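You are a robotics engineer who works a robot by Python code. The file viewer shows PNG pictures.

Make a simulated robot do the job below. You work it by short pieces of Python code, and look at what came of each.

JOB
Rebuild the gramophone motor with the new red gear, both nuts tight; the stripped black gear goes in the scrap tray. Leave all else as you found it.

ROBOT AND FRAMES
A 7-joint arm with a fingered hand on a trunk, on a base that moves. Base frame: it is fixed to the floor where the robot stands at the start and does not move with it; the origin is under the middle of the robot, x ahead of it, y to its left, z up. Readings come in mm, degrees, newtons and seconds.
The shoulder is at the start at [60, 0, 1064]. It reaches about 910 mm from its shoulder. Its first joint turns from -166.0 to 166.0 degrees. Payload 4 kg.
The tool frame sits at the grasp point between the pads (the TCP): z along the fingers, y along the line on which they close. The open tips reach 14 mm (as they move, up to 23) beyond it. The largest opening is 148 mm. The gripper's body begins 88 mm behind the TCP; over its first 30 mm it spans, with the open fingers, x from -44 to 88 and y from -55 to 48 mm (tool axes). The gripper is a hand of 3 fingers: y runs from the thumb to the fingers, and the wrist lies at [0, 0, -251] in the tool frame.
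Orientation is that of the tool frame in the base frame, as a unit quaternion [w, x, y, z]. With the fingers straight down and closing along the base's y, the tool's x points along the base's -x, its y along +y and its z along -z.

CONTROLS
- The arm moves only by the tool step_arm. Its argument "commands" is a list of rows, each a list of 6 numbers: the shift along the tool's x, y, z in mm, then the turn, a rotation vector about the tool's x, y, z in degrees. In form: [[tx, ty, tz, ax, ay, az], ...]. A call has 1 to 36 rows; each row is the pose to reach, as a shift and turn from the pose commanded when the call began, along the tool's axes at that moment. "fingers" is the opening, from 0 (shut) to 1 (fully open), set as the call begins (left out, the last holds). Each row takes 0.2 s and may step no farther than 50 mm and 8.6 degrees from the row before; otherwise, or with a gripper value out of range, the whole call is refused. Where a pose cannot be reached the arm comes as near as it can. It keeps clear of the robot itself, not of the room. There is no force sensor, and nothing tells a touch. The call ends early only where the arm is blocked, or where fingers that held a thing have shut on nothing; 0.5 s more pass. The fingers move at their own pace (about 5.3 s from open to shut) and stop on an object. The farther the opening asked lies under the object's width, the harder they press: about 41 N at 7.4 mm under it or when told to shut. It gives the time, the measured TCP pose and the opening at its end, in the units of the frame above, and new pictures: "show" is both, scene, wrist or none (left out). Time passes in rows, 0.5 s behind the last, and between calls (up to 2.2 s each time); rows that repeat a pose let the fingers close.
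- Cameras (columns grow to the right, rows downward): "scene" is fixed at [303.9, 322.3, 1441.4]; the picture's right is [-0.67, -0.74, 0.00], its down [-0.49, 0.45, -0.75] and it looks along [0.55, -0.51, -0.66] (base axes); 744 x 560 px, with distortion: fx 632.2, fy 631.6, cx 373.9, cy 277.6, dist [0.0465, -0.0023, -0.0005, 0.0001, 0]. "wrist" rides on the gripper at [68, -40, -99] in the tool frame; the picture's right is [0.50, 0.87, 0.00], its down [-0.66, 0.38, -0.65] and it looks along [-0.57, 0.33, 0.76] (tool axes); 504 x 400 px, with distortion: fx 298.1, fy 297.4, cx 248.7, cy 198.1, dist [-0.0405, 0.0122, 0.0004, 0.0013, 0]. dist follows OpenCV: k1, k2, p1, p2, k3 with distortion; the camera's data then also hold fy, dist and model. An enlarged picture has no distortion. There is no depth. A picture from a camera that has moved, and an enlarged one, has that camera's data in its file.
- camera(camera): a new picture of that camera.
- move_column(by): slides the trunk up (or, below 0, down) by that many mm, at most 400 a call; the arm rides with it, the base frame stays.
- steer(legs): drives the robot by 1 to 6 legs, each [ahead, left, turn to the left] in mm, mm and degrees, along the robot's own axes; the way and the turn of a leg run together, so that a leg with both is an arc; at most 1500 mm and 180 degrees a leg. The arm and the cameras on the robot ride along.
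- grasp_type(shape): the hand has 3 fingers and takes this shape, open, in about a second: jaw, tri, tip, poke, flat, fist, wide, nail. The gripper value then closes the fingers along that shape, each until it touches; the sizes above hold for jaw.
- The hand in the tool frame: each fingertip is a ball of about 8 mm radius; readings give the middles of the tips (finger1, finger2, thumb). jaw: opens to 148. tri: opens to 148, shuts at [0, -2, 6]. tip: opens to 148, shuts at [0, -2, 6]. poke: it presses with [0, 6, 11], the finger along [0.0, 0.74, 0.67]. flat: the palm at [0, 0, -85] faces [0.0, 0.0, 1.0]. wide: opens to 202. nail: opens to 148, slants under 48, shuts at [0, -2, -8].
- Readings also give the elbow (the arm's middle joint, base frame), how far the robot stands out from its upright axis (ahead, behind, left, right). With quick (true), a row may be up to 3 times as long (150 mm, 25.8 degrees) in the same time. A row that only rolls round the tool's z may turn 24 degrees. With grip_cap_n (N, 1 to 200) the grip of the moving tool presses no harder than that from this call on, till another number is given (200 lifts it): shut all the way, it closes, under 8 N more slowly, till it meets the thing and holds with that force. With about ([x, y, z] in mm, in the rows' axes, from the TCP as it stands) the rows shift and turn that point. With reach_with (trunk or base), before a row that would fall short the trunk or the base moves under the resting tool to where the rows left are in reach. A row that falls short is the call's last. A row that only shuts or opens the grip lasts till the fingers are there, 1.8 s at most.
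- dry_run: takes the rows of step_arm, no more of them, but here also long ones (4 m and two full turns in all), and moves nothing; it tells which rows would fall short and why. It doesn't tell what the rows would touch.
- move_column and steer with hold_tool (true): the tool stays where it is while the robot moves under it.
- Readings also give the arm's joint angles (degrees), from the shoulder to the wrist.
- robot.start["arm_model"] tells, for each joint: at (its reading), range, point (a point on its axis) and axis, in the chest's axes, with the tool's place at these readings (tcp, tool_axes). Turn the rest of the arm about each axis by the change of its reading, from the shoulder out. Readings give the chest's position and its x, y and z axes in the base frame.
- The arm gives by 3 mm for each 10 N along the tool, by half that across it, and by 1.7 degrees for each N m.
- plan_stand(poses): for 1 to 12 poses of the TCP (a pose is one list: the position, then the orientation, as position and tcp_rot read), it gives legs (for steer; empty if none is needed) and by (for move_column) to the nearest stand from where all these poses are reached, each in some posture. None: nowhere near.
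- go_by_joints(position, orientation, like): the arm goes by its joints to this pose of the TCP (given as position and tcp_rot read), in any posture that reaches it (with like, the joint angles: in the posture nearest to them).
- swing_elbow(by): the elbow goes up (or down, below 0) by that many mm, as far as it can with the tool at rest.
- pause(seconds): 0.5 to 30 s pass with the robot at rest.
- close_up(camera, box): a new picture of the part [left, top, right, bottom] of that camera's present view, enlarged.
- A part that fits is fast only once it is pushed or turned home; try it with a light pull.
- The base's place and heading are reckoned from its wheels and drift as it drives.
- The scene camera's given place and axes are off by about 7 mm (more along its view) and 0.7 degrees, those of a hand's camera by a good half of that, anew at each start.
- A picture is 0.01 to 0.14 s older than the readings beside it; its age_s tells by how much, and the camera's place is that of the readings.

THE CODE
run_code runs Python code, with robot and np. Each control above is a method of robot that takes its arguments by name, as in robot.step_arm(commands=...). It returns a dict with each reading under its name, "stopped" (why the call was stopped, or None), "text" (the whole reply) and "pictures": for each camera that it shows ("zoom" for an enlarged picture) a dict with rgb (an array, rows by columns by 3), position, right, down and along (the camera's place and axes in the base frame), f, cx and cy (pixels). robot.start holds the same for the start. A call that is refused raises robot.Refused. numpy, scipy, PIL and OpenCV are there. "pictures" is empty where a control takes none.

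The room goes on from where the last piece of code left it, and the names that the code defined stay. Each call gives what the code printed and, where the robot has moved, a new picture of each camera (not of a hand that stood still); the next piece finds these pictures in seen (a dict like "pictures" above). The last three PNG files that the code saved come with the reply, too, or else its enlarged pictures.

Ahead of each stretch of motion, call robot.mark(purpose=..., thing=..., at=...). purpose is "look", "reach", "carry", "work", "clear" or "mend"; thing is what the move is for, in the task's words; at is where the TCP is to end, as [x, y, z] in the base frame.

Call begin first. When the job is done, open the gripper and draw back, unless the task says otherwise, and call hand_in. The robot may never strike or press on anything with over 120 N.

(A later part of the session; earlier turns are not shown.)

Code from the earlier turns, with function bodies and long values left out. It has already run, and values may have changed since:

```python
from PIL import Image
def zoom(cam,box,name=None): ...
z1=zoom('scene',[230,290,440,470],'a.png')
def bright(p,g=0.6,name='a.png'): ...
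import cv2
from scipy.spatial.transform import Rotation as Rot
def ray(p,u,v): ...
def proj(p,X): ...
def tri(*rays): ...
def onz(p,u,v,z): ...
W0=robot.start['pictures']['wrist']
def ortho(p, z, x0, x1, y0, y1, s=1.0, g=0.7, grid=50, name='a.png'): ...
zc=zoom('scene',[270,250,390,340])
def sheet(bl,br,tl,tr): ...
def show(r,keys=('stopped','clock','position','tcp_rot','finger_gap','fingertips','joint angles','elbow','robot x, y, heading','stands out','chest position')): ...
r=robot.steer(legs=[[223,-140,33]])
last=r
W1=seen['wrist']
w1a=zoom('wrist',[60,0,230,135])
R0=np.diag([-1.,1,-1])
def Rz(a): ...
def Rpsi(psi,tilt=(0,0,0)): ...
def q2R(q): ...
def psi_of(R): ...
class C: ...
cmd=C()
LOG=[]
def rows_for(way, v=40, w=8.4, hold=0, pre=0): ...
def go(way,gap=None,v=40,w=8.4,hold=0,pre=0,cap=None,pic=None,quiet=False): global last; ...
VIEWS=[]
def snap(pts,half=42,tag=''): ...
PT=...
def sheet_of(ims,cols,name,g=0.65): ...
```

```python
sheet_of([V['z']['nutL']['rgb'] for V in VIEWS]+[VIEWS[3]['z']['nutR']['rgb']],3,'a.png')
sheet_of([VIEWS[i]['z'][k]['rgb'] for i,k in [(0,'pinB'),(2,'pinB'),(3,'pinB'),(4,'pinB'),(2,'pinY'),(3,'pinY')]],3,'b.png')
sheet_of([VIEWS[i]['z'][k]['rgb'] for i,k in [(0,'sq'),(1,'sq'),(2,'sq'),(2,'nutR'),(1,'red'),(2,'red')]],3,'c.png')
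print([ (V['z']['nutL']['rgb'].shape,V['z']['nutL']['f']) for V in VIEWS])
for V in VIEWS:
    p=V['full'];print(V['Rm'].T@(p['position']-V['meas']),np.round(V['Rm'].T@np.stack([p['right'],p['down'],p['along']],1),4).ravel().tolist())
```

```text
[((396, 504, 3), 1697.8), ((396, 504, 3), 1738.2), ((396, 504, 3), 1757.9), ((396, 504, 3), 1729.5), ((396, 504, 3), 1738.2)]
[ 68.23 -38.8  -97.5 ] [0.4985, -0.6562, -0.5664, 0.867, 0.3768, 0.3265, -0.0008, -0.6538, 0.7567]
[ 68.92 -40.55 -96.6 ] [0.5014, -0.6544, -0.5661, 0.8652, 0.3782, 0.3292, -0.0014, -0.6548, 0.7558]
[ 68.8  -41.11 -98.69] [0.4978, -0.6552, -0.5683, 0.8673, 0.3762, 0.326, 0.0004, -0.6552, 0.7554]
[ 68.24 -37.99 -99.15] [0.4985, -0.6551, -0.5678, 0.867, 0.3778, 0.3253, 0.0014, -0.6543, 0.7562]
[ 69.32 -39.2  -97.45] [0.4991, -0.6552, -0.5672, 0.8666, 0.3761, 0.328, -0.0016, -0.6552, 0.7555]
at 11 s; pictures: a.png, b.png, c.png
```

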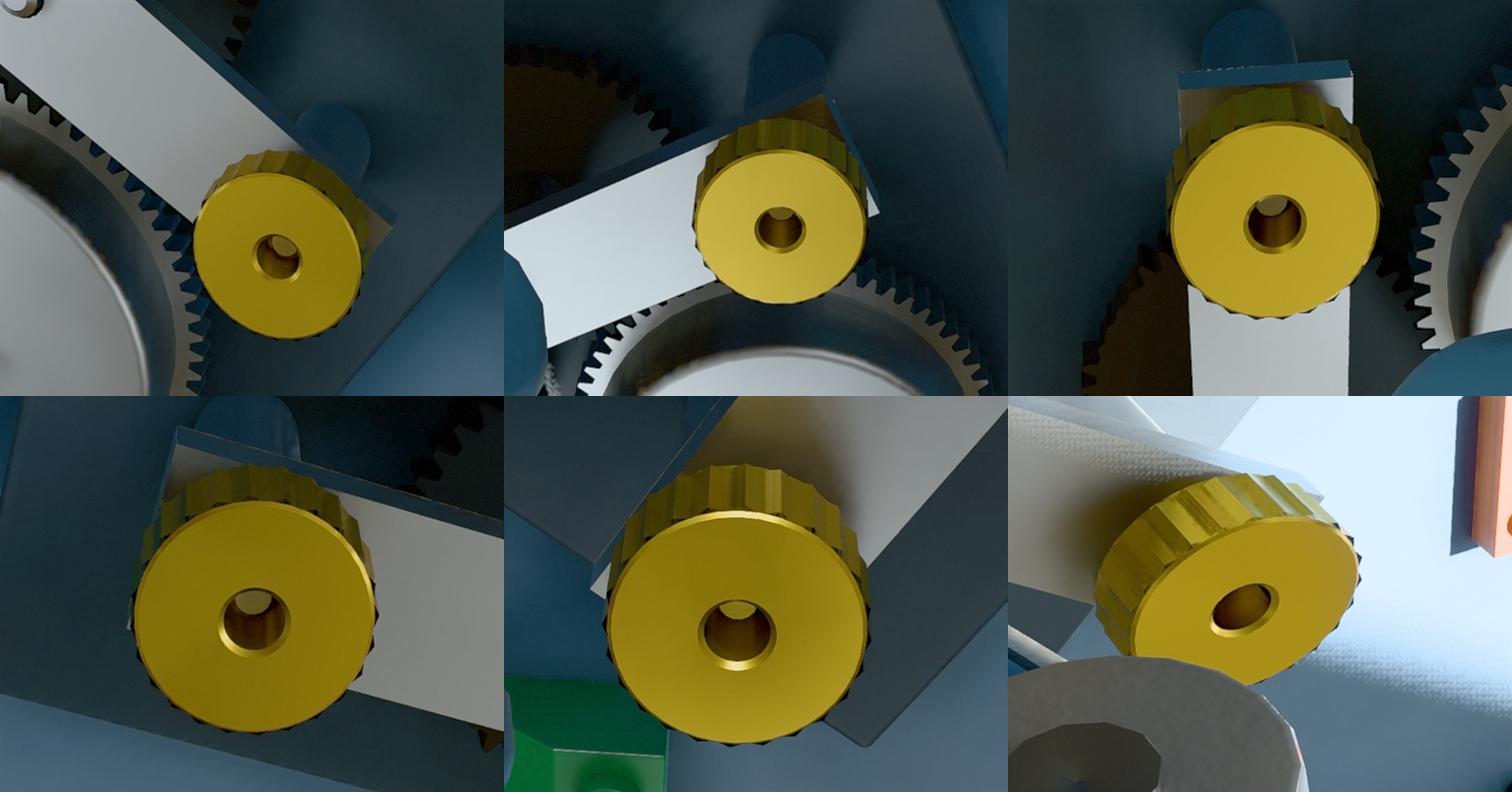

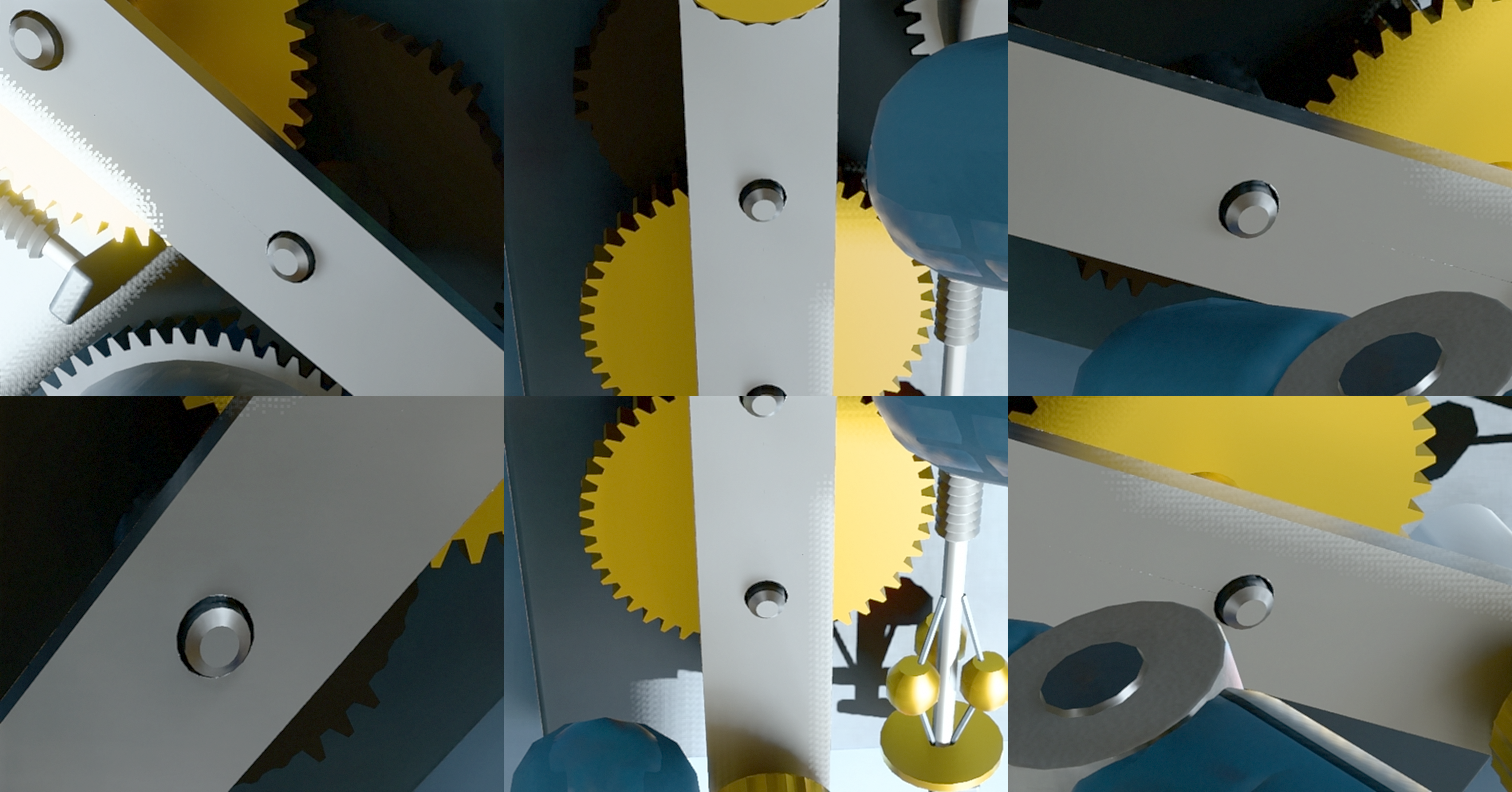

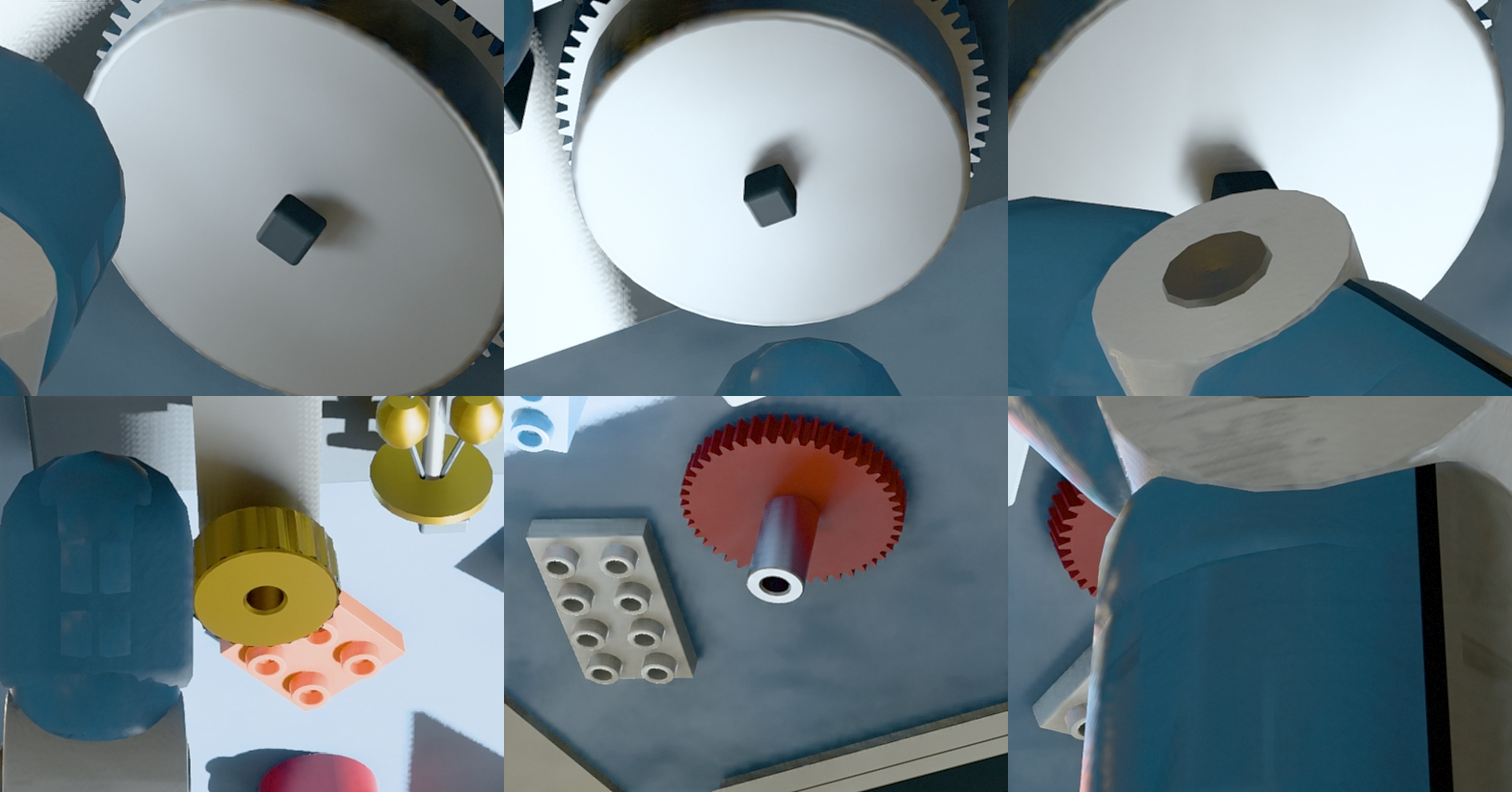

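```python
def Rcam(p): return np.stack([p['right'],p['down'],p['along']],1)
for V in VIEWS:
    p=V['full'];print(V['R'].T@(p['position']-V['p']),np.round(V['R'].T@Rcam(p),4).ravel().tolist(),[np.abs(z['position']-p['position']).max() for z in V['z'].values()])
OBS=[]
def ob(i,zk,name,u,v): OBS.append((i,VIEWS[i]['z'][zk],name,u%504,v%396))
ob(0,'nutL','nutL',277,257);ob(1,'nutL','nutL',780,229.5);ob(2,'nutL','nutL',1274.5,224);ob(3,'nutL','nutL',254.5,622.5);ob(4,'nutL','nutL',737,634.5)
ob(3,'nutR','nutR',1244.5,610);ob(2,'nutR','nutR',265,600.5)
ob(0,'pinB','pinB',285.5,261);ob(0,'pinB','pinY',28.5,43.5);ob(2,'pinB','pinB',764,209.5);ob(3,'pinB','pinB',1253,219.5);ob(4,'pinB','pinB',219.5,646.5)
ob(2,'pinY','pinY',767.5,608.5);ob(3,'pinY','pinY',1251.5,612)
ob(1,'red','red',775,585.5)
from scipy.optimize import least_squares
CP0=np.array([68.3,-39.4,-98.6]);CR0=Rot.from_matrix([[0.5,-0.655,-0.567],[0.866,0.378,0.327],[0,-0.6547,0.756]]).as_matrix()
def campose(V,x,mode):
    if mode=='cmd': P,R=V['p'],V['R']
    elif mode=='meas': P,R=V['meas'],V['Rm']
    else:
        R=Rot.from_matrix(Rcam(V['full'])).as_matrix()@CR0.T;P=V['full']['position']-R@CP0
    return P+R@(CP0+x[:3]),R@CR0@Rot.from_rotvec(np.radians(x[3:6])).as_matrix()
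def withpose(p,pos,R):
    q=dict(p);q['position']=pos;q['right'],q['down'],q['along']=R[:,0],R[:,1],R[:,2];return q
def bundle(mode):
    names=sorted({o[2] for o in OBS})
    x0=np.concatenate([np.zeros(6)]+[np.array(PT[n],float) for n in names])
    def f(x):
        out=[]
        for i,p,n,u,v in OBS:
            X=x[6+3*names.index(n):][:3];q=withpose(p,*campose(VIEWS[i],x,mode))
            out+=list((proj(q,X)[0]-[u,v])/p['f']*((X-q['position'])@q['along'])/0.2)
        return np.array(out+list(x[:3]/3)+list(x[3:6]/0.35)+list((x[6:]-x0[6:])/30))
    s=least_squares(f,x0);cov=np.sqrt(np.diag(np.linalg.inv(s.jac.T@s.jac)))
    print(mode,'rms mm',0.2*np.sqrt(np.mean(s.fun[:2*len(OBS)]**2)),'cam',s.x[:6],cov[:6])
    for j,n in enumerate(names): print('  ',n,s.x[6+3*j:9+3*j],cov[6+3*j:9+3*j])
    return s.x[:6],{n:s.x[6+3*j:9+3*j] for j,n in enumerate(names)},s
for m in('cmd','meas','cam'): bundle(m)
```

```text
[ 68.23 -38.8  -97.5 ] [0.4985, -0.6562, -0.5664, 0.867, 0.3768, 0.3265, -0.0008, -0.6538, 0.7567] [np.float64(0.0), np.float64(0.0), np.float64(0.0)]
[ 68.61 -39.74 -95.5 ] [0.4956, -0.6557, -0.5696, 0.8685, 0.3776, 0.3211, 0.0045, -0.6538, 0.7566] [np.float64(0.0), np.float64(0.0), np.float64(0.0), np.float64(0.0), np.float64(0.0), np.float64(0.0)]
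[ 67.82 -40.53 -98.2 ] [0.4985, -0.6567, -0.566, 0.8669, 0.377, 0.3262, -0.0007, -0.6532, 0.7571] [np.float64(0.0), np.float64(0.0), np.float64(0.0), np.float64(0.0), np.float64(0.0), np.float64(0.0)]
[ 67.83 -38.64 -97.8 ] [0.4957, -0.6536, -0.5719, 0.8686, 0.3745, 0.3248, 0.0018, -0.6577, 0.7533] [np.float64(0.0), np.float64(0.0), np.float64(0.0), np.float64(0.0)]
[ 68.94 -38.61 -97.7 ] [0.4978, -0.6553, -0.5682, 0.8673, 0.3733, 0.3292, -0.0037, -0.6567, 0.7542] [np.float64(0.0), np.float64(0.0)]
cmd rms mm 0.3455788371945647 cam [ 6.84 -3.72 -0.34  0.02 -0.09 -0.28] [0.75 0.77 2.93 0.12 0.18 0.14]
   nutL [682.63  47.6  823.08] [0.15 0.14 3.07]
   nutR [729.45 -86.8  821.95] [0.7  0.84 3.08]
   pinB [699.32   0.13 811.33] [0.32 0.3  3.09]
   pinY [712.76 -37.98 811.12] [0.46 0.46 3.07]
   red [886.35 -66.46 789.99] [22.27  8.9  18.21]
meas rms mm 0.18357018017842047 cam [ 4.64 -4.88 -0.    0.16  0.6  -0.67] [0.76 0.77 2.91 0.12 0.19 0.15]
   nutL [681.92  47.95 824.99] [0.15 0.14 3.02]
   nutR [729.11 -80.5  826.5 ] [0.69 0.84 3.  ]
   pinB [698.94   1.64 813.5 ] [0.31 0.3  3.03]
   pinY [712.58 -35.5  813.42] [0.46 0.45 3.  ]
   red [885.93 -65.45 789.03] [22.25  8.78 18.28]
cam rms mm 0.23026764600007577 cam [ 8.56 -2.51  0.26 -0.2  -0.86  0.64] [0.76 0.77 2.92 0.12 0.18 0.14]
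   nutL [681.36  46.41 821.23] [0.15 0.14 3.02]
   nutR [724.97 -87.7  822.12] [0.69 0.83 3.  ]
   pinB [697.09  -1.24 810.  ] [0.31 0.3  3.03]
   pinY [709.46 -39.28 810.47] [0.46 0.46 3.01]
   red [881.81 -74.01 788.24] [22.08  9.55 18.11]
at 11 s; pictures: none, as the robot has not moved
```

```python
def tips_nom(gap,z=6):
    r=gap/2+8;return np.array([[r*.866,r*.5,z],[-r*.866,r*.5,z],[0,-r,z]])
FT=[zoom('wrist',b) for b in([130,115,214,182],[208,205,292,272],[285,115,369,182])]
def circle3(c,r,n=(0,0,1),N=72):
    n=np.array(n,float);n/=np.linalg.norm(n);a=np.cross(n,[1,0.1,0]);a/=np.linalg.norm(a);b=np.cross(n,a)
    t=np.linspace(0,2*np.pi,N);return np.array(c)+r*(np.outer(np.cos(t),a)+np.outer(np.sin(t),b))
def draw(p,curves,col=(255,0,255),img=None):
    im=(p['rgb'] if img is None else img).copy()
    for c in curves:
        uv=proj(p,c)
        if len(uv)==1: cv2.drawMarker(im,tuple(int(round(t)) for t in uv[0]),col,cv2.MARKER_CROSS,9,1)
        else: cv2.polylines(im,[np.round(uv*16).astype(np.int32)],False,col,1,cv2.LINE_AA,4)
    return im
ims=[]
for p,t in zip(FT,tips_nom(48)):
    q=withpose(p,CP0,CR0);im=draw(q,[circle3(t,8,t-CP0),t])
    x=np.array([6.8,-3.7,0,0,0,0]);q=withpose(p,CP0+x[:3],CR0);ims.append(draw(q,[circle3(t,8,t-CP0),t],(0,255,0),im))
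sheet_of(ims+[p['rgb'] for p in FT],3,'a.png')
sz=zoom('scene',[270,320,394,420]);bright(sz,0.6,'b.png')
```

```text
at 11 s; pictures: a.png, b.png
```

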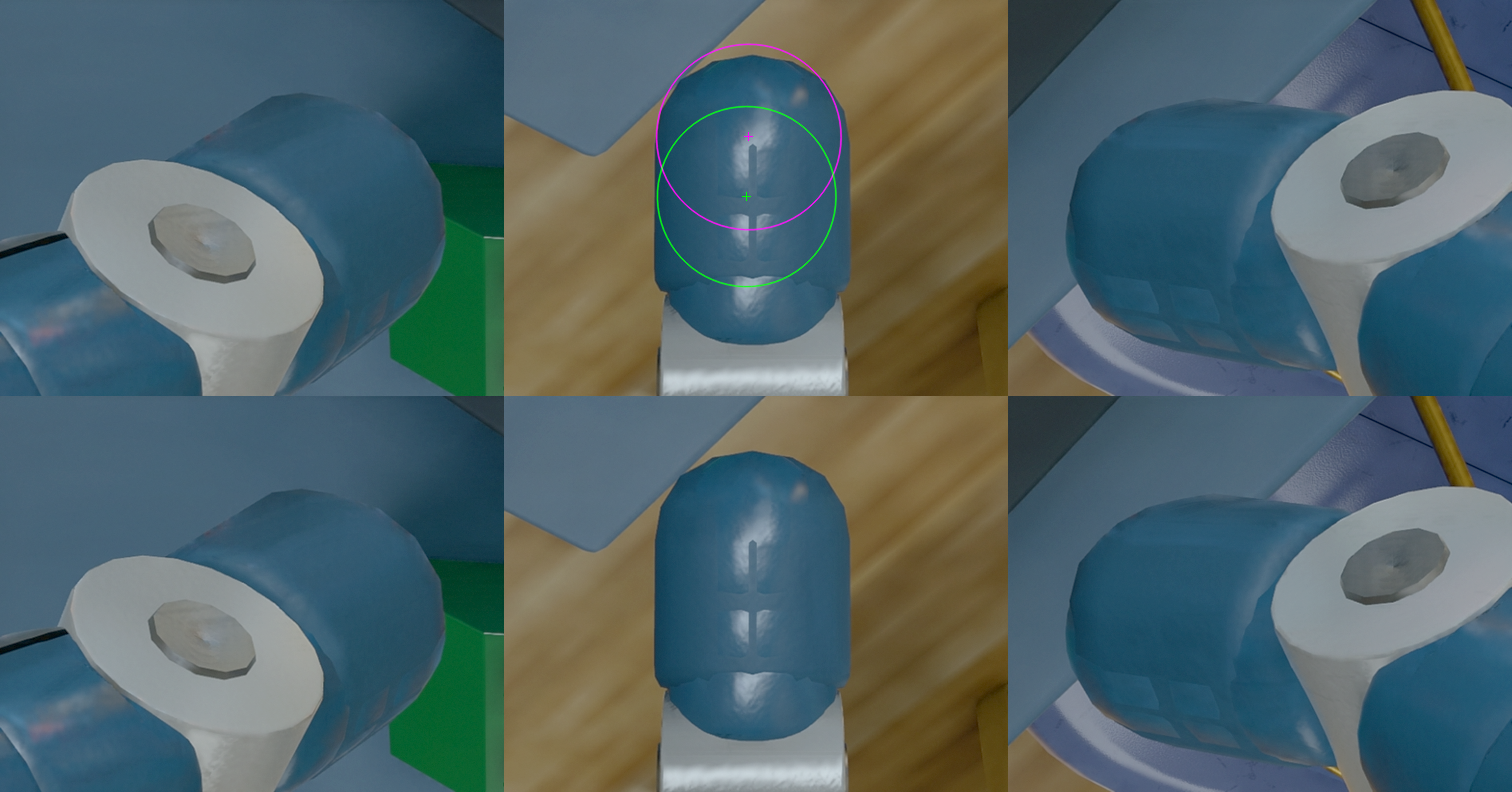

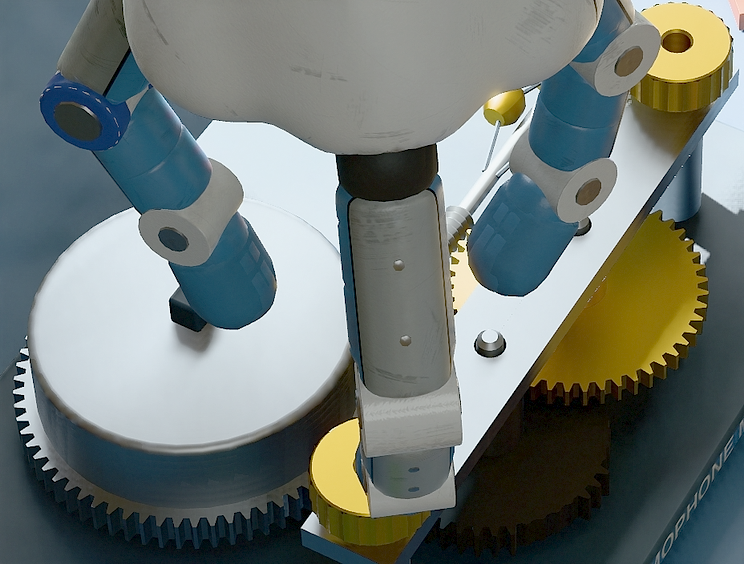

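```python
SIL=[(FT[0],2,[(275,97),(300,94),(335,99),(380,122),(422,157),(440,185),(444,235),(433,268),(412,297)]),
(FT[1],1,[(752,56),(715,62),(680,81),(660,113),(790,64),(826,85),(845,118)]),
(FT[2],0,[(1200,99),(1150,106),(1110,124),(1080,160),(1070,200),(1066,240),(1072,272),(1092,300),(1130,320)])]
def rv(R): return np.degrees(Rot.from_matrix(R).as_rotvec())
def RV(v): return Rot.from_rotvec(np.radians(v)).as_matrix()
def tool_from_cam(p):
    R=Rot.from_matrix(Rcam(p)).as_matrix()@CR0.T;return p['position']-R@CP0,R
def pose_prior(V):
    Pc,Rc=tool_from_cam(V['full'])
    dp=((V['meas']-V['p'])+(Pc-V['p']))/3;dr=(rv(V['Rm']@V['R'].T)+rv(Rc@V['R'].T))/3
    return V['p']+dp,RV(dr)@V['R']
def bundle2(sp=0.35,sr=0.1,verbose=True,level=True):
    names=sorted({o[2] for o in OBS});vs=sorted({o[0] for o in OBS});n3=3*len(names)
    pri={i:pose_prior(VIEWS[i]) for i in vs}
    x0=np.concatenate([np.zeros(7)]+[np.array(PT[n],float) for n in names]+[np.zeros(6*len(vs))])
    def f(x):
        out=[];cp=CP0+x[:3];cr=CR0@RV(x[3:6]);P={n:x[7+3*j:10+3*j] for j,n in enumerate(names)}
        cams={}
        for j,i in enumerate(vs):
            d=x[7+n3+6*j:][:6];R=RV(d[3:])@pri[i][1];cams[i]=(pri[i][0]+d[:3]+R@cp,R@cr)
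        for i,p,n,u,v in OBS:
            q=withpose(p,*cams[i]);X=P[n]
            out+=list((proj(q,X)[0]-[u,v])/1.0)
        for p,k,pts in SIL:
            q=withpose(p,cp,cr);t=tips_nom(47.9,5.8)[k]
            for u,v in pts:
                o,d=ray(q,u%504,v);out.append((np.linalg.norm(np.cross(t-o,d))-8.4-x[6])/0.4)
        out+=list(x[:3]/5)+list(x[3:6]/0.35)+[x[6]/0.5]+list((x[7:7+n3]-x0[7:7+n3])/30)
        out+=list((x[7+n3:].reshape(-1,6)/[sp,sp,sp,sr,sr,sr]).ravel())
        if level: out+=[(P['nutL'][2]-P['nutR'][2])/0.3,(P['pinB'][2]-P['pinY'][2])/0.1]
        return np.array(out)
    s=least_squares(f,x0);cov=np.sqrt(np.diag(np.linalg.inv(s.jac.T@s.jac)))
    P={n:s.x[7+3*j:10+3*j] for j,n in enumerate(names)}
    for j,i in enumerate(vs):
        d=s.x[7+n3+6*j:][:6];VIEWS[i]['fit']=(pri[i][0]+d[:3],RV(d[3:])@pri[i][1])
    if verbose:
        print('rms px',np.sqrt(np.mean(s.fun[:2*len(OBS)]**2)),'cost',2*s.cost,'cam',s.x[:7],cov[:7])
        for j,n in enumerate(names): print('  ',n,P[n],cov[7+3*j:10+3*j])
        for i in vs: V=VIEWS[i];print('  view',i,V['fit'][0]-V['p'],rv(V['fit'][1]@V['R'].T))
    return s.x[:6],P
XC,PF=bundle2()
CP=CP0+XC[:3];CR=CR0@RV(XC[3:6])
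ims=[]
for p,k,_ in SIL:
    t=tips_nom(47.9,5.8)[k];ims.append(draw(withpose(p,CP,CR),[circle3(t,8,t-CP),t]))
sheet_of(ims,3,'a.png')
print(np.linalg.norm(PF['nutL']-PF['nutR']),np.linalg.norm(PF['pinB']-PF['pinY']))
```

```text
rms px 0.5443183960832649 cost 33.466718951861 cam [ 3.87 -2.02 -4.24  0.31 -0.16 -0.04  0.18] [0.45 0.39 0.68 0.13 0.14 0.15 0.12]
   nutL [681.5   47.32 830.93] [0.21 0.21 0.63]
   nutR [726.18 -81.95 830.98] [0.58 0.71 0.7 ]
   pinB [697.51   1.18 819.28] [0.3  0.33 0.72]
   pinY [710.39 -35.91 819.25] [0.42 0.46 0.73]
   red [886.48 -69.53 791.64] [22.07  9.09 18.23]
  view 0 [ 0.12 -0.11 -0.77] [ 0.01  0.03 -0.08]
  view 1 [ 0.06 -0.73 -1.38] [-0.23  0.04 -0.23]
  view 2 [-0.34  0.19 -0.43] [ 0.1  -0.03 -0.03]
  view 3 [-0.89  0.36 -0.34] [-0.03  0.17 -0.07]
  view 4 [-0.63 -0.62  0.08] [-0.08  0.14 -0.09]
136.77215929514605 39.26487288854807
at 11 s; pictures: a.png
```

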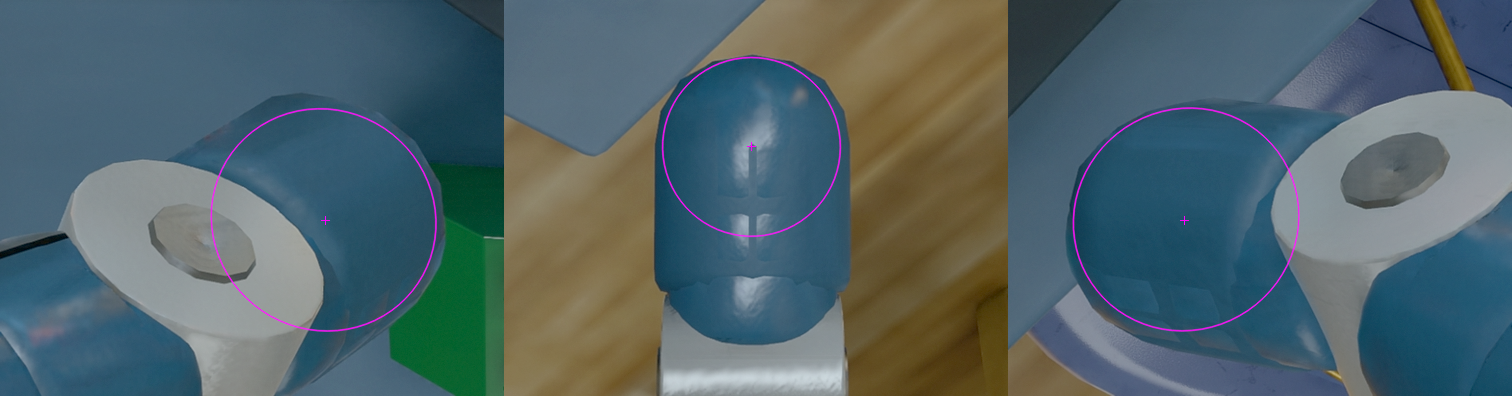

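```python
def cam(V,k=None):
    P,R=V.get('fit') or pose_prior(V)
    p=V['full'] if k is None else (V['z'][k] if isinstance(k,str) else k)
    return withpose(p,P+R@CP,R@CR)
def rr(i,k,u,v): return ray(cam(VIEWS[i],k),u%504,v%(396 if k else 400))
print('bridge top front-left',tri(rr(0,'nutL',393,228),rr(1,'nutL',822,95),rr(2,'nutL',1179,89)))
print('bridge bot front-left',tri(rr(0,'nutL',396,215),rr(1,'nutL',822,79),rr(2,'nutL',1178,72)))
print('bridge top rear-left',tri(rr(1,'nutL',879,212),rr(2,'nutL',1352,78),rr(3,'nutL',176,445),rr(4,'nutL',591,588)))
print('bridge bot rear-left',tri(rr(2,'nutL',1349,60),rr(3,'nutL',177,426),rr(4,'nutL',594,563)))
print('plate top front-left',tri(rr(1,None,250,55),rr(2,None,723,53),rr(4,'nutL',920,746)))
print('table corner',tri(rr(0,None,328,98),rr(3,None,77,517),rr(4,None,725,629)))
q=cam(VIEWS[4],'nutL');print('nut r',[np.linalg.norm(onz(q,u%504,v%396,830.2)-PF['nutL']) for u,v in[(603,625),(871,637),(750,746)]])
print('stud top',tri(rr(0,'nutL',285,243),rr(3,'nutL',254.5,601),rr(4,'nutL',737,604),rr(2,'nutL',1273,204)))
print('red',tri(rr(1,'red',775,585.5),ray(zc,219,257)))
ortho(cam(VIEWS[1]),766,560,1020,-220,240,2,name='a.png')
ortho(cam(VIEWS[2]),766,560,1020,-220,240,2,name='b.png');
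```

```text
bridge top front-left (array([667.29,  55.11, 817.01]), [0.19, 0.26, 0.14])
bridge bot front-left (array([667.44,  55.03, 810.99]), [0.11, 0.21, 0.11])
bridge top rear-left (array([687.81,  61.87, 816.11]), [0.14, 0.12, 0.04, 0.07])
bridge bot rear-left (array([687.95,  61.95, 810.45]), [0.09, 0.03, 0.08])
plate top front-left (array([630.5 ,  57.66, 773.53]), [2.1, 4.32, 4.99])
table corner (array([562.68, 154.09, 759.19]), [2.49, 5.26, 4.15])
nut r [np.float64(13.090768825738358), np.float64(13.169455738140563), np.float64(13.206156354795473)]
stud top (array([681.53,  47.32, 824.99]), [0.47, 0.2, 0.16, 0.24])
red (array([892.71, -73.85, 789.14]), [3.0, 3.0])
at 11 s; pictures: a.png, b.png
```

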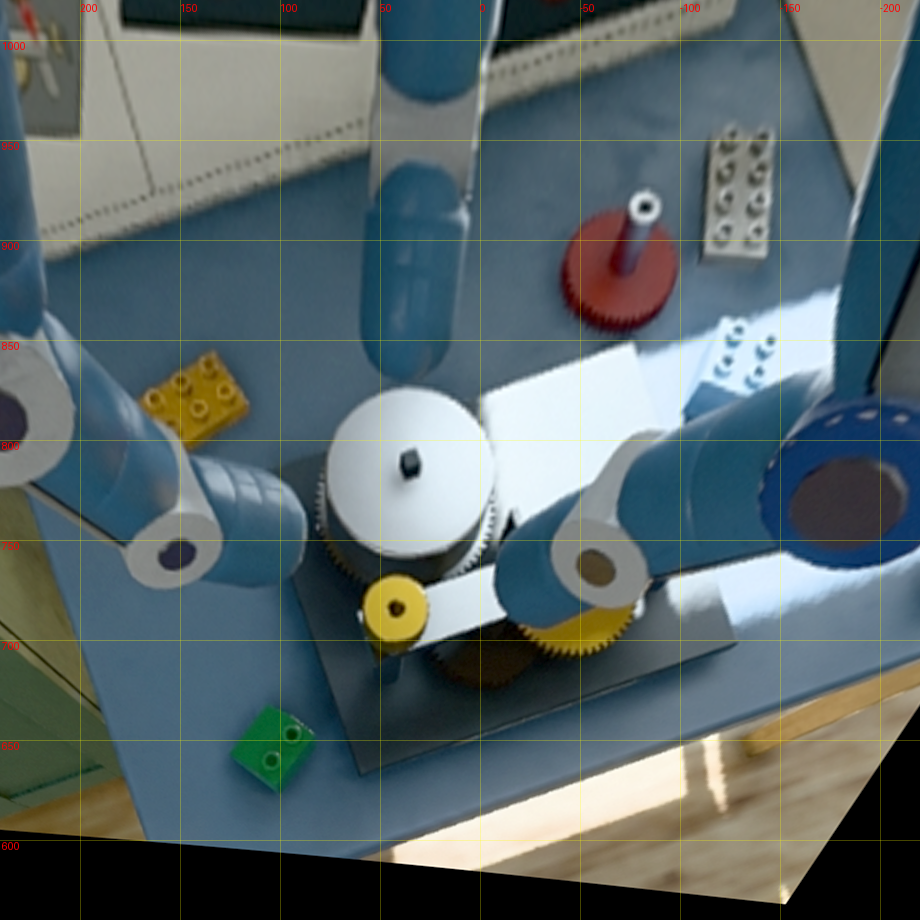

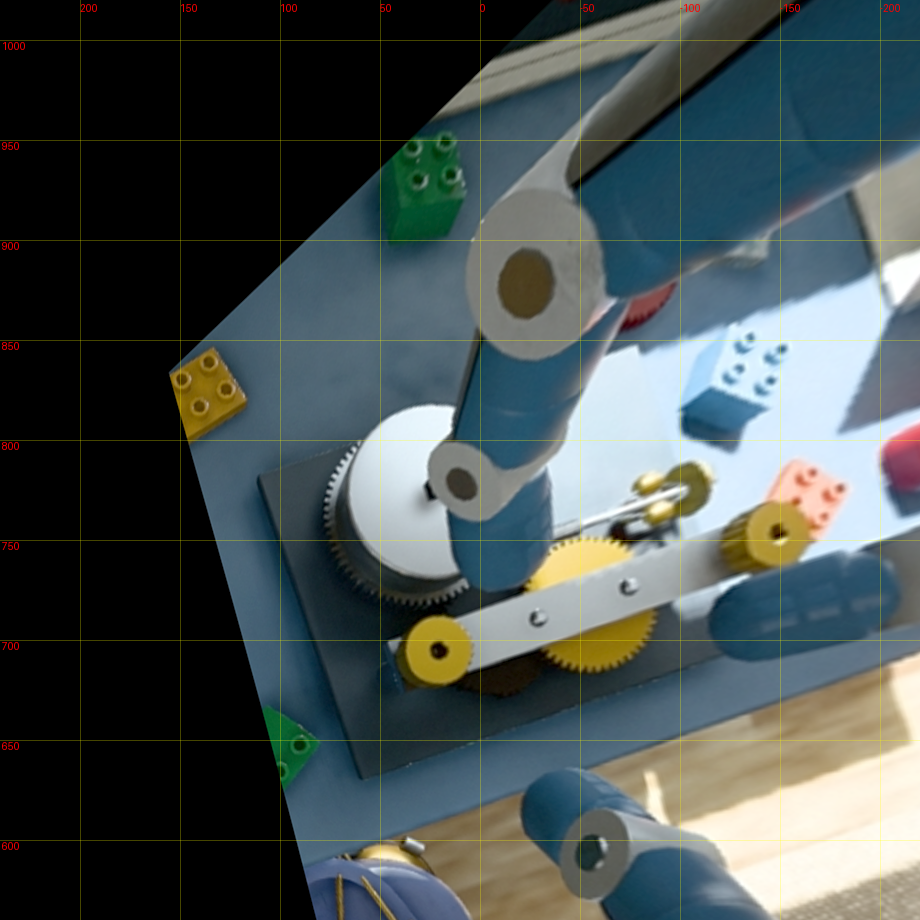

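```python
PT.update({k:PF[k] for k in PF})
NL=PF['nutL'][:2].copy();NR=PF['nutR'][:2].copy()
def at(xy,z): return [float(xy[0]),float(xy[1]),float(z)]
robot.mark(purpose='reach',thing='left nut',at=at(NL,832.7))
go([(at(NL,845),None,20),(at(NL,832.7),None,8)],gap=38)
def mid(V,k='c',half=70,cv=185):
    V['z'][k]=zoom('wrist',[int(250-half),int(cv-half*400/504),int(250+half),int(cv+half*400/504)]);return V
Va=mid(snap(PT))
sa=zoom('scene',[270,345,394,445])
sheet_of([draw(cam(Va,'c'),[circle3(PT['nutL'],13),PT['nutL']]),Va['z']['nutL']['rgb']],2,'a.png');bright(sa,0.6,'b.png')
```

```text
t 12.6 cmd [681.5   47.32 832.7 ] -243 err [-0.3  -1.92 -1.4 ] [-0.08  0.32  0.07] gap 37.1 [[23.3, 13.4, 6.3], [-22.4, 13.3, 5.6], [-0.9, -25.5, 5.9]] j7 132.0
at 13 s; pictures: scene, wrist, a.png, b.png
```

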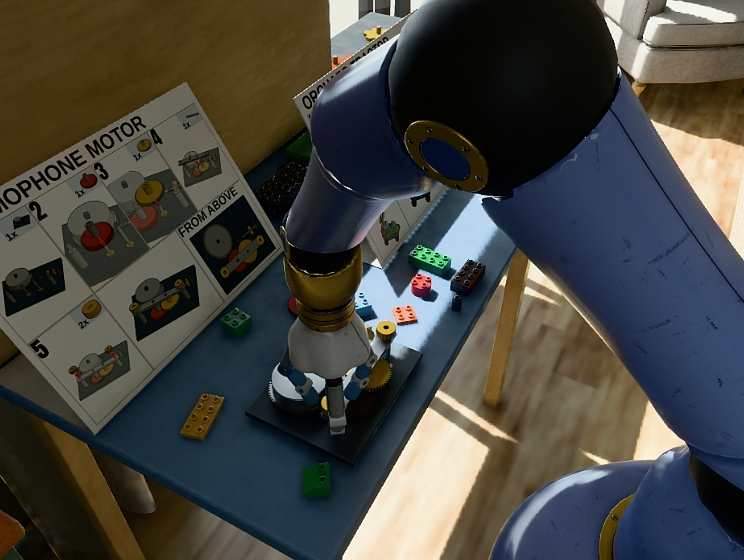

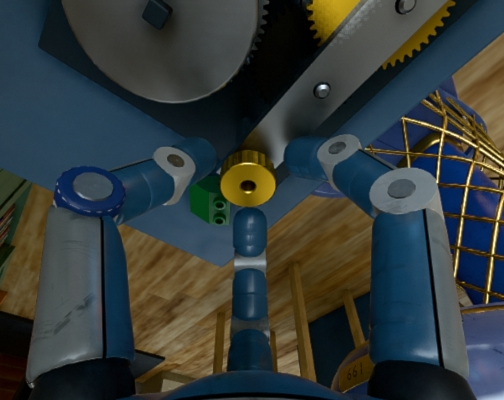

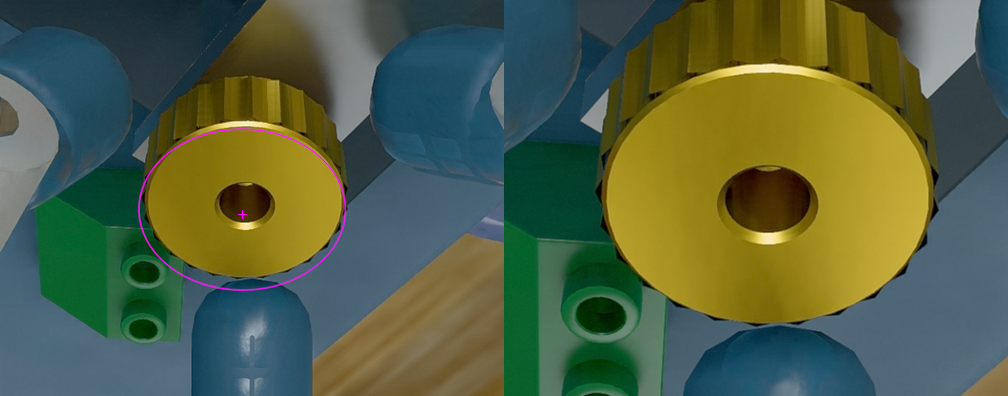

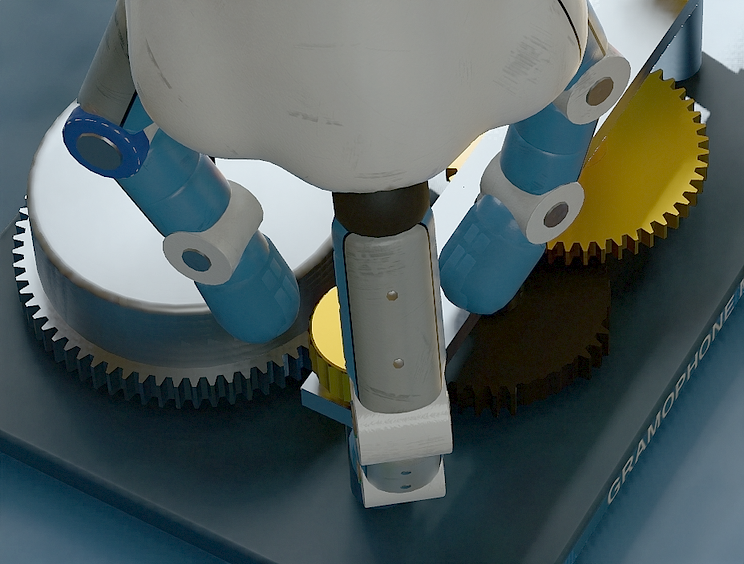

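```python
from scipy.ndimage import map_coordinates,gaussian_filter
def tcam(p): return withpose(p,CP,CR)
def edgefit(p,model,x0,wins=(10,5,3),prior=None,g=0.65,minmag=2.0):
    im=gaussian_filter((p['rgb']/255.)**g*255,(0.8,0.8,0));x=np.array(x0,float);H,W=im.shape[:2]
    for win in wins:
        T=[];N=[];M=[]
        for c in model(x):
            uv=proj(p,c);t=np.gradient(uv,axis=0);n=np.stack([t[:,1],-t[:,0]],1);n/=np.linalg.norm(n,axis=1)[:,None]
            s=np.arange(-win,win+.01,0.25);S=uv[:,None]+s[None,:,None]*n[:,None]
            pr=np.stack([map_coordinates(im[...,k],[S[...,1],S[...,0]],order=1,mode='nearest') for k in range(3)],-1)
            gm=gaussian_filter(np.linalg.norm(np.gradient(pr,axis=1),axis=2)*4,(0,1.5));j=gm.argmax(1)
            ok=(gm.max(1)>minmag)&(j>0)&(j<len(s)-1)&(uv[:,0]>3)&(uv[:,0]<W-3)&(uv[:,1]>3)&(uv[:,1]<H-3)
            T.append(uv+s[j][:,None]*n);N.append(n);M.append(ok)
        T=np.concatenate(T);N=np.concatenate(N);M=np.concatenate(M)
        def f(y):
            r=(((proj(p,np.concatenate(model(y)))-T)*N).sum(1))[M]
            return r if prior is None else np.concatenate([r,(y-np.array(x0))/np.array(prior)])
        s_=least_squares(f,x,loss='cauchy',f_scale=max(0.6,win/6));x=s_.x
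    return x,float(np.mean(np.abs(s_.fun[:M.sum()])<1.0)*M.mean())
def arc3(c,r,a0=0,a1=360,N=72,R=np.eye(3)):
    t=np.radians(np.linspace(a0,a1,N));return np.array(c)+(np.stack([r*np.cos(t),r*np.sin(t),0*t],1))@R.T
ims=[]
for i in (2,3,4):
    q=cam(VIEWS[i],'nutL');m=lambda x:[arc3([x[0],x[1],PT['nutL'][2]],x[2]),arc3([x[0],x[1],PT['nutL'][2]],x[3])]
    x,sc=edgefit(q,m,[*NL,12.1,3.8],(5,3));print(x,sc);ims.append(draw(q,m(x)))
nutm=lambda x:[arc3(x[:3],12.1),arc3(x[:3],3.8)]
def nut_in_hand(p,x0=(0,0,1.5)):
    best=None
    for dz in(0,-1,1,-2,2):
        x,sc=edgefit(tcam(p),nutm,np.array(x0)+[0,0,dz])
        if best is None or sc>best[1]: best=(x,sc)
    return best
for k in('c','nutL'):
    x,sc=nut_in_hand(Va['z'][k]);print(x,sc);ims.append(draw(tcam(Va['z'][k]),nutm(x)))
print(pose_prior(Va)[0]-Va['p'],tool_from_cam(Va['full'])[0]-Va['p'])
sheet_of(ims,3,'a.png')
```

```text
[681.55  47.17  12.39   3.88] 0.701388888888889
[681.48  47.29  12.39   3.89] 0.6875
[681.5   47.35  12.26   3.86] 0.9097222222222223
[ 0.6  -1.    0.92] 0.9097222222222223
[ 0.63 -0.99  0.91] 0.9236111111111112
[-0.26 -0.92 -0.89] [-0.47 -0.82 -1.27]
at 13 s; pictures: a.png
```

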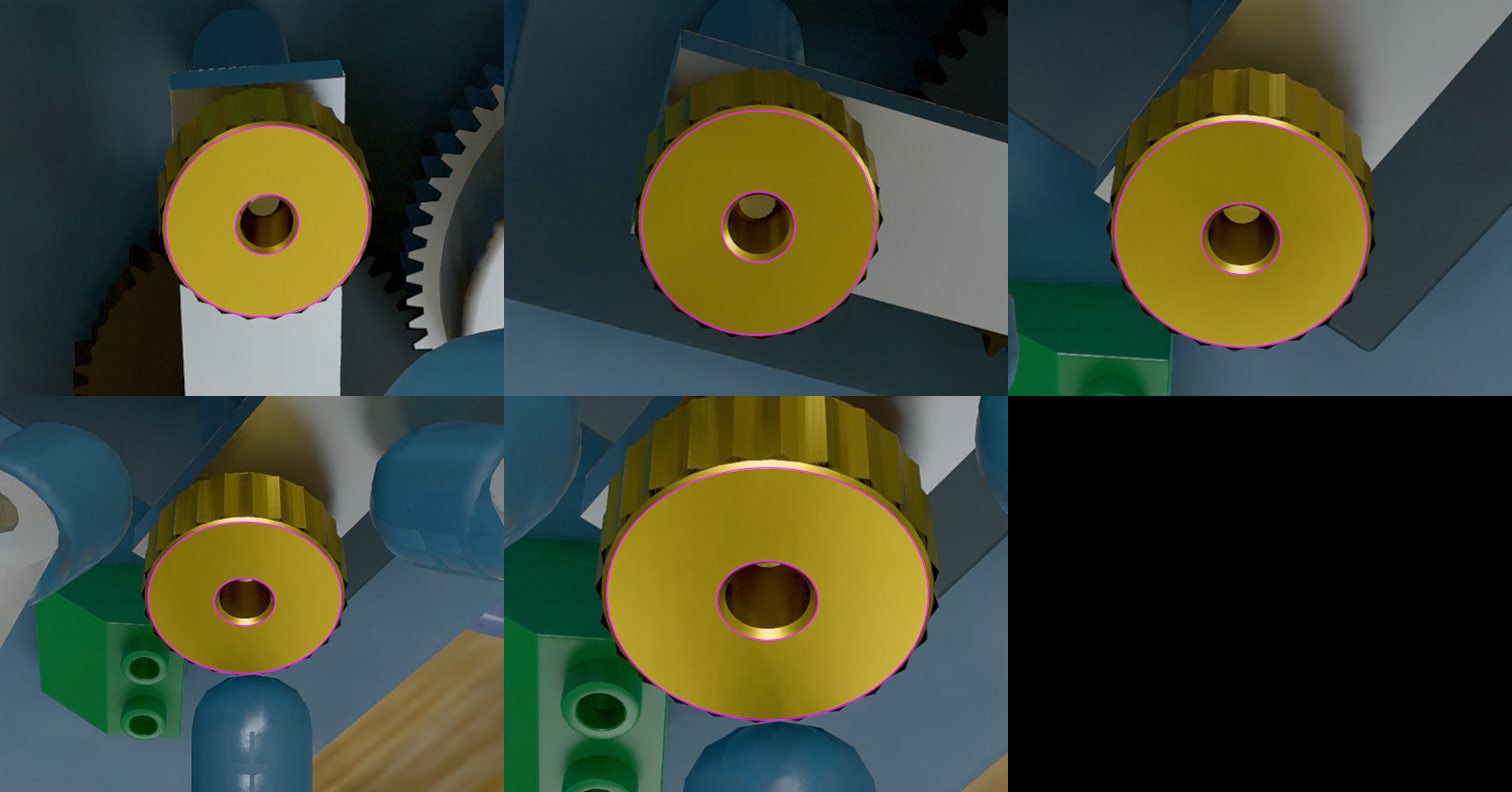

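```python
nutm=lambda x:[arc3(x[:3],12.2),arc3(x[:3],3.83)]
cmd.p=cmd.p+np.array([-0.4,-0.4,-0.6])
go([(at(NL,832.4),None)],gap=14,hold=3)
Vb=mid(snap(PT));print(nut_in_hand(Vb['z']['c']))
robot.mark(purpose='work',thing='left nut',at=at(NL,832.4))
go([(None,-174)],w=23.5)
Vc=mid(snap(PT));print(nut_in_hand(Vc['z']['c']))
sb=zoom('scene',[230,290,440,470])
sheet_of([Vb['z']['c']['rgb'],Vc['z']['c']['rgb']],2,'a.png')
sheet_of([sb['rgb'],(sb['rgb']//2+z1['rgb']//2)],2,'b.png')
```

```text
t 14.8 cmd [681.5   47.32 832.4 ] -243 err [-1.   -0.32  0.7 ] [-0.08  0.32  0.23] gap 26.8 [[15.5, 8.8, 4.1], [-14.8, 9.7, 4.0], [-0.3, -17.9, 4.2]] j7 132.0
(array([-0.03, -0.08,  1.3 ]), 0.7222222222222222)
t 15.8 cmd [681.5   47.32 832.4 ] -174 err [-0.5  -0.32  0.8 ] [-0.45 -0.14  0.19] gap 26.2 [[14.1, 8.9, 4.4], [-14.6, 7.6, 4.9], [0.4, -16.9, 4.0]] j7 76.4
(array([0.08, 0.05, 0.77]), 0.5694444444444444)
at 16 s; pictures: scene, wrist, a.png, b.png
```

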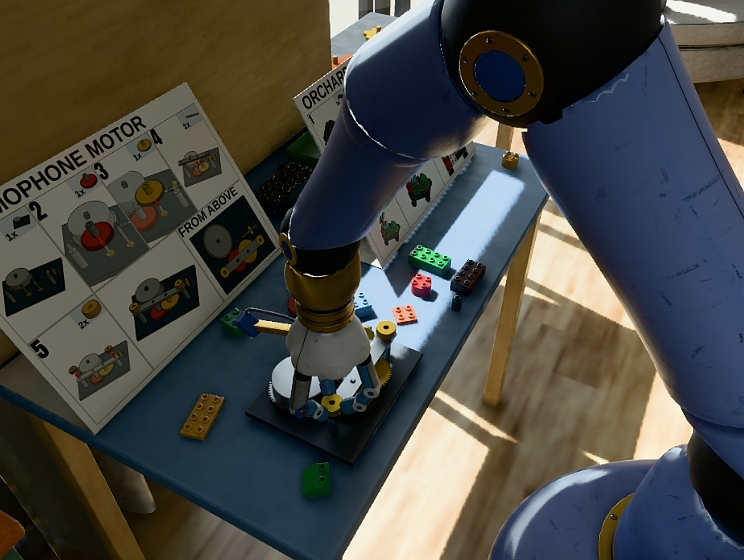

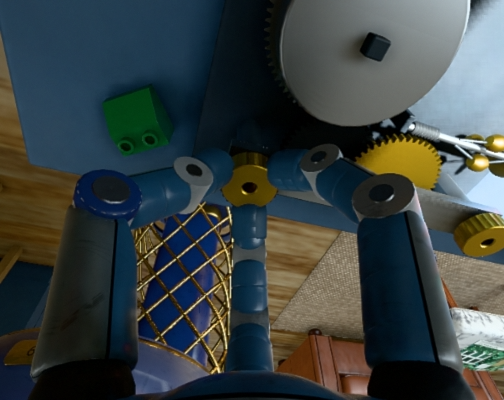

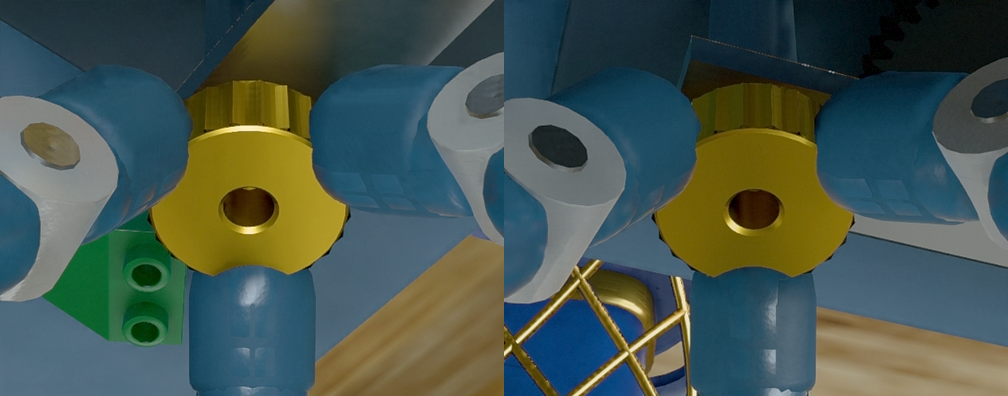

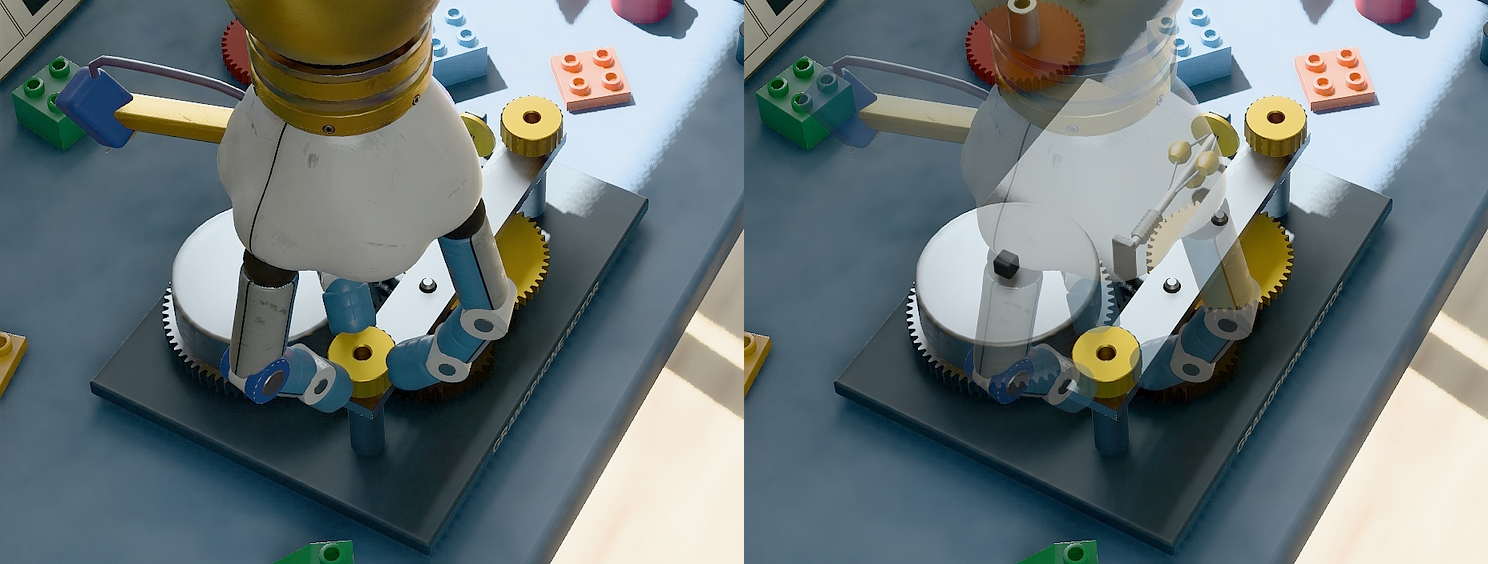

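```python
def roll(psi,dz=0,**kw):
    # pure rolls of up to 24 deg; the small rise is made in rows of 8 deg
    d=psi-cmd.psi;s=np.sign(d)
    if abs(dz)<1e-6: return go([(None,psi)],w=23.8,**kw)
    try:
        return go([(cmd.p+[0,0,dz],psi)],w=23.8,**kw)
    except robot.Refused as e:
        print('refused:',e);raise
try:
    roll(50,1.0)
except robot.Refused:
    roll(50)
Vd=mid(snap(PT));print(nut_in_hand(Vd['z']['c']));show(last)
sb=zoom('scene',[230,290,440,470])
sheet_of([Vc['z']['c']['rgb'],Vd['z']['c']['rgb']],2,'a.png')
sheet_of([sb['rgb'],(sb['rgb']//2+z1['rgb']//2)],2,'b.png')
```

```text
t 18.3 cmd [681.5   47.32 833.4 ] 50 err [ 0.2   0.48 -1.  ] [-0.21 -0.1  -0.05] gap 26.2 [[15.1, 7.7, 3.7], [-13.1, 8.5, 3.0], [0.4, -16.9, 4.0]] j7 -102.7
(array([ 0.34, -0.05,  0.65]), 0.6111111111111112)
{'stopped': None, 'clock': 18.3, 'position': [681.7, 47.8, 832.4], 'tcp_rot': [0.0, -0.422, 0.906, -0.002], 'finger_gap': 26.2, 'fingertips': [[15.1, 7.7, 3.7], [-13.1, 8.5, 3.0], [0.4, -16.9, 4.0]], 'joint angles': [45.8, 32.4, 30.0, 120.0, -28.5, 34.4, -102.7], 'elbow': [502.9, -67.0, 1329.1], 'robot x, y, heading': [247.8, -68.8, 33.1], 'stands out': [480.0, 329.0, 338.0, 316.0], 'chest position': [248.1, -67.7, 1064.2]}
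at 18 s; pictures: scene, wrist, a.png, b.png
```

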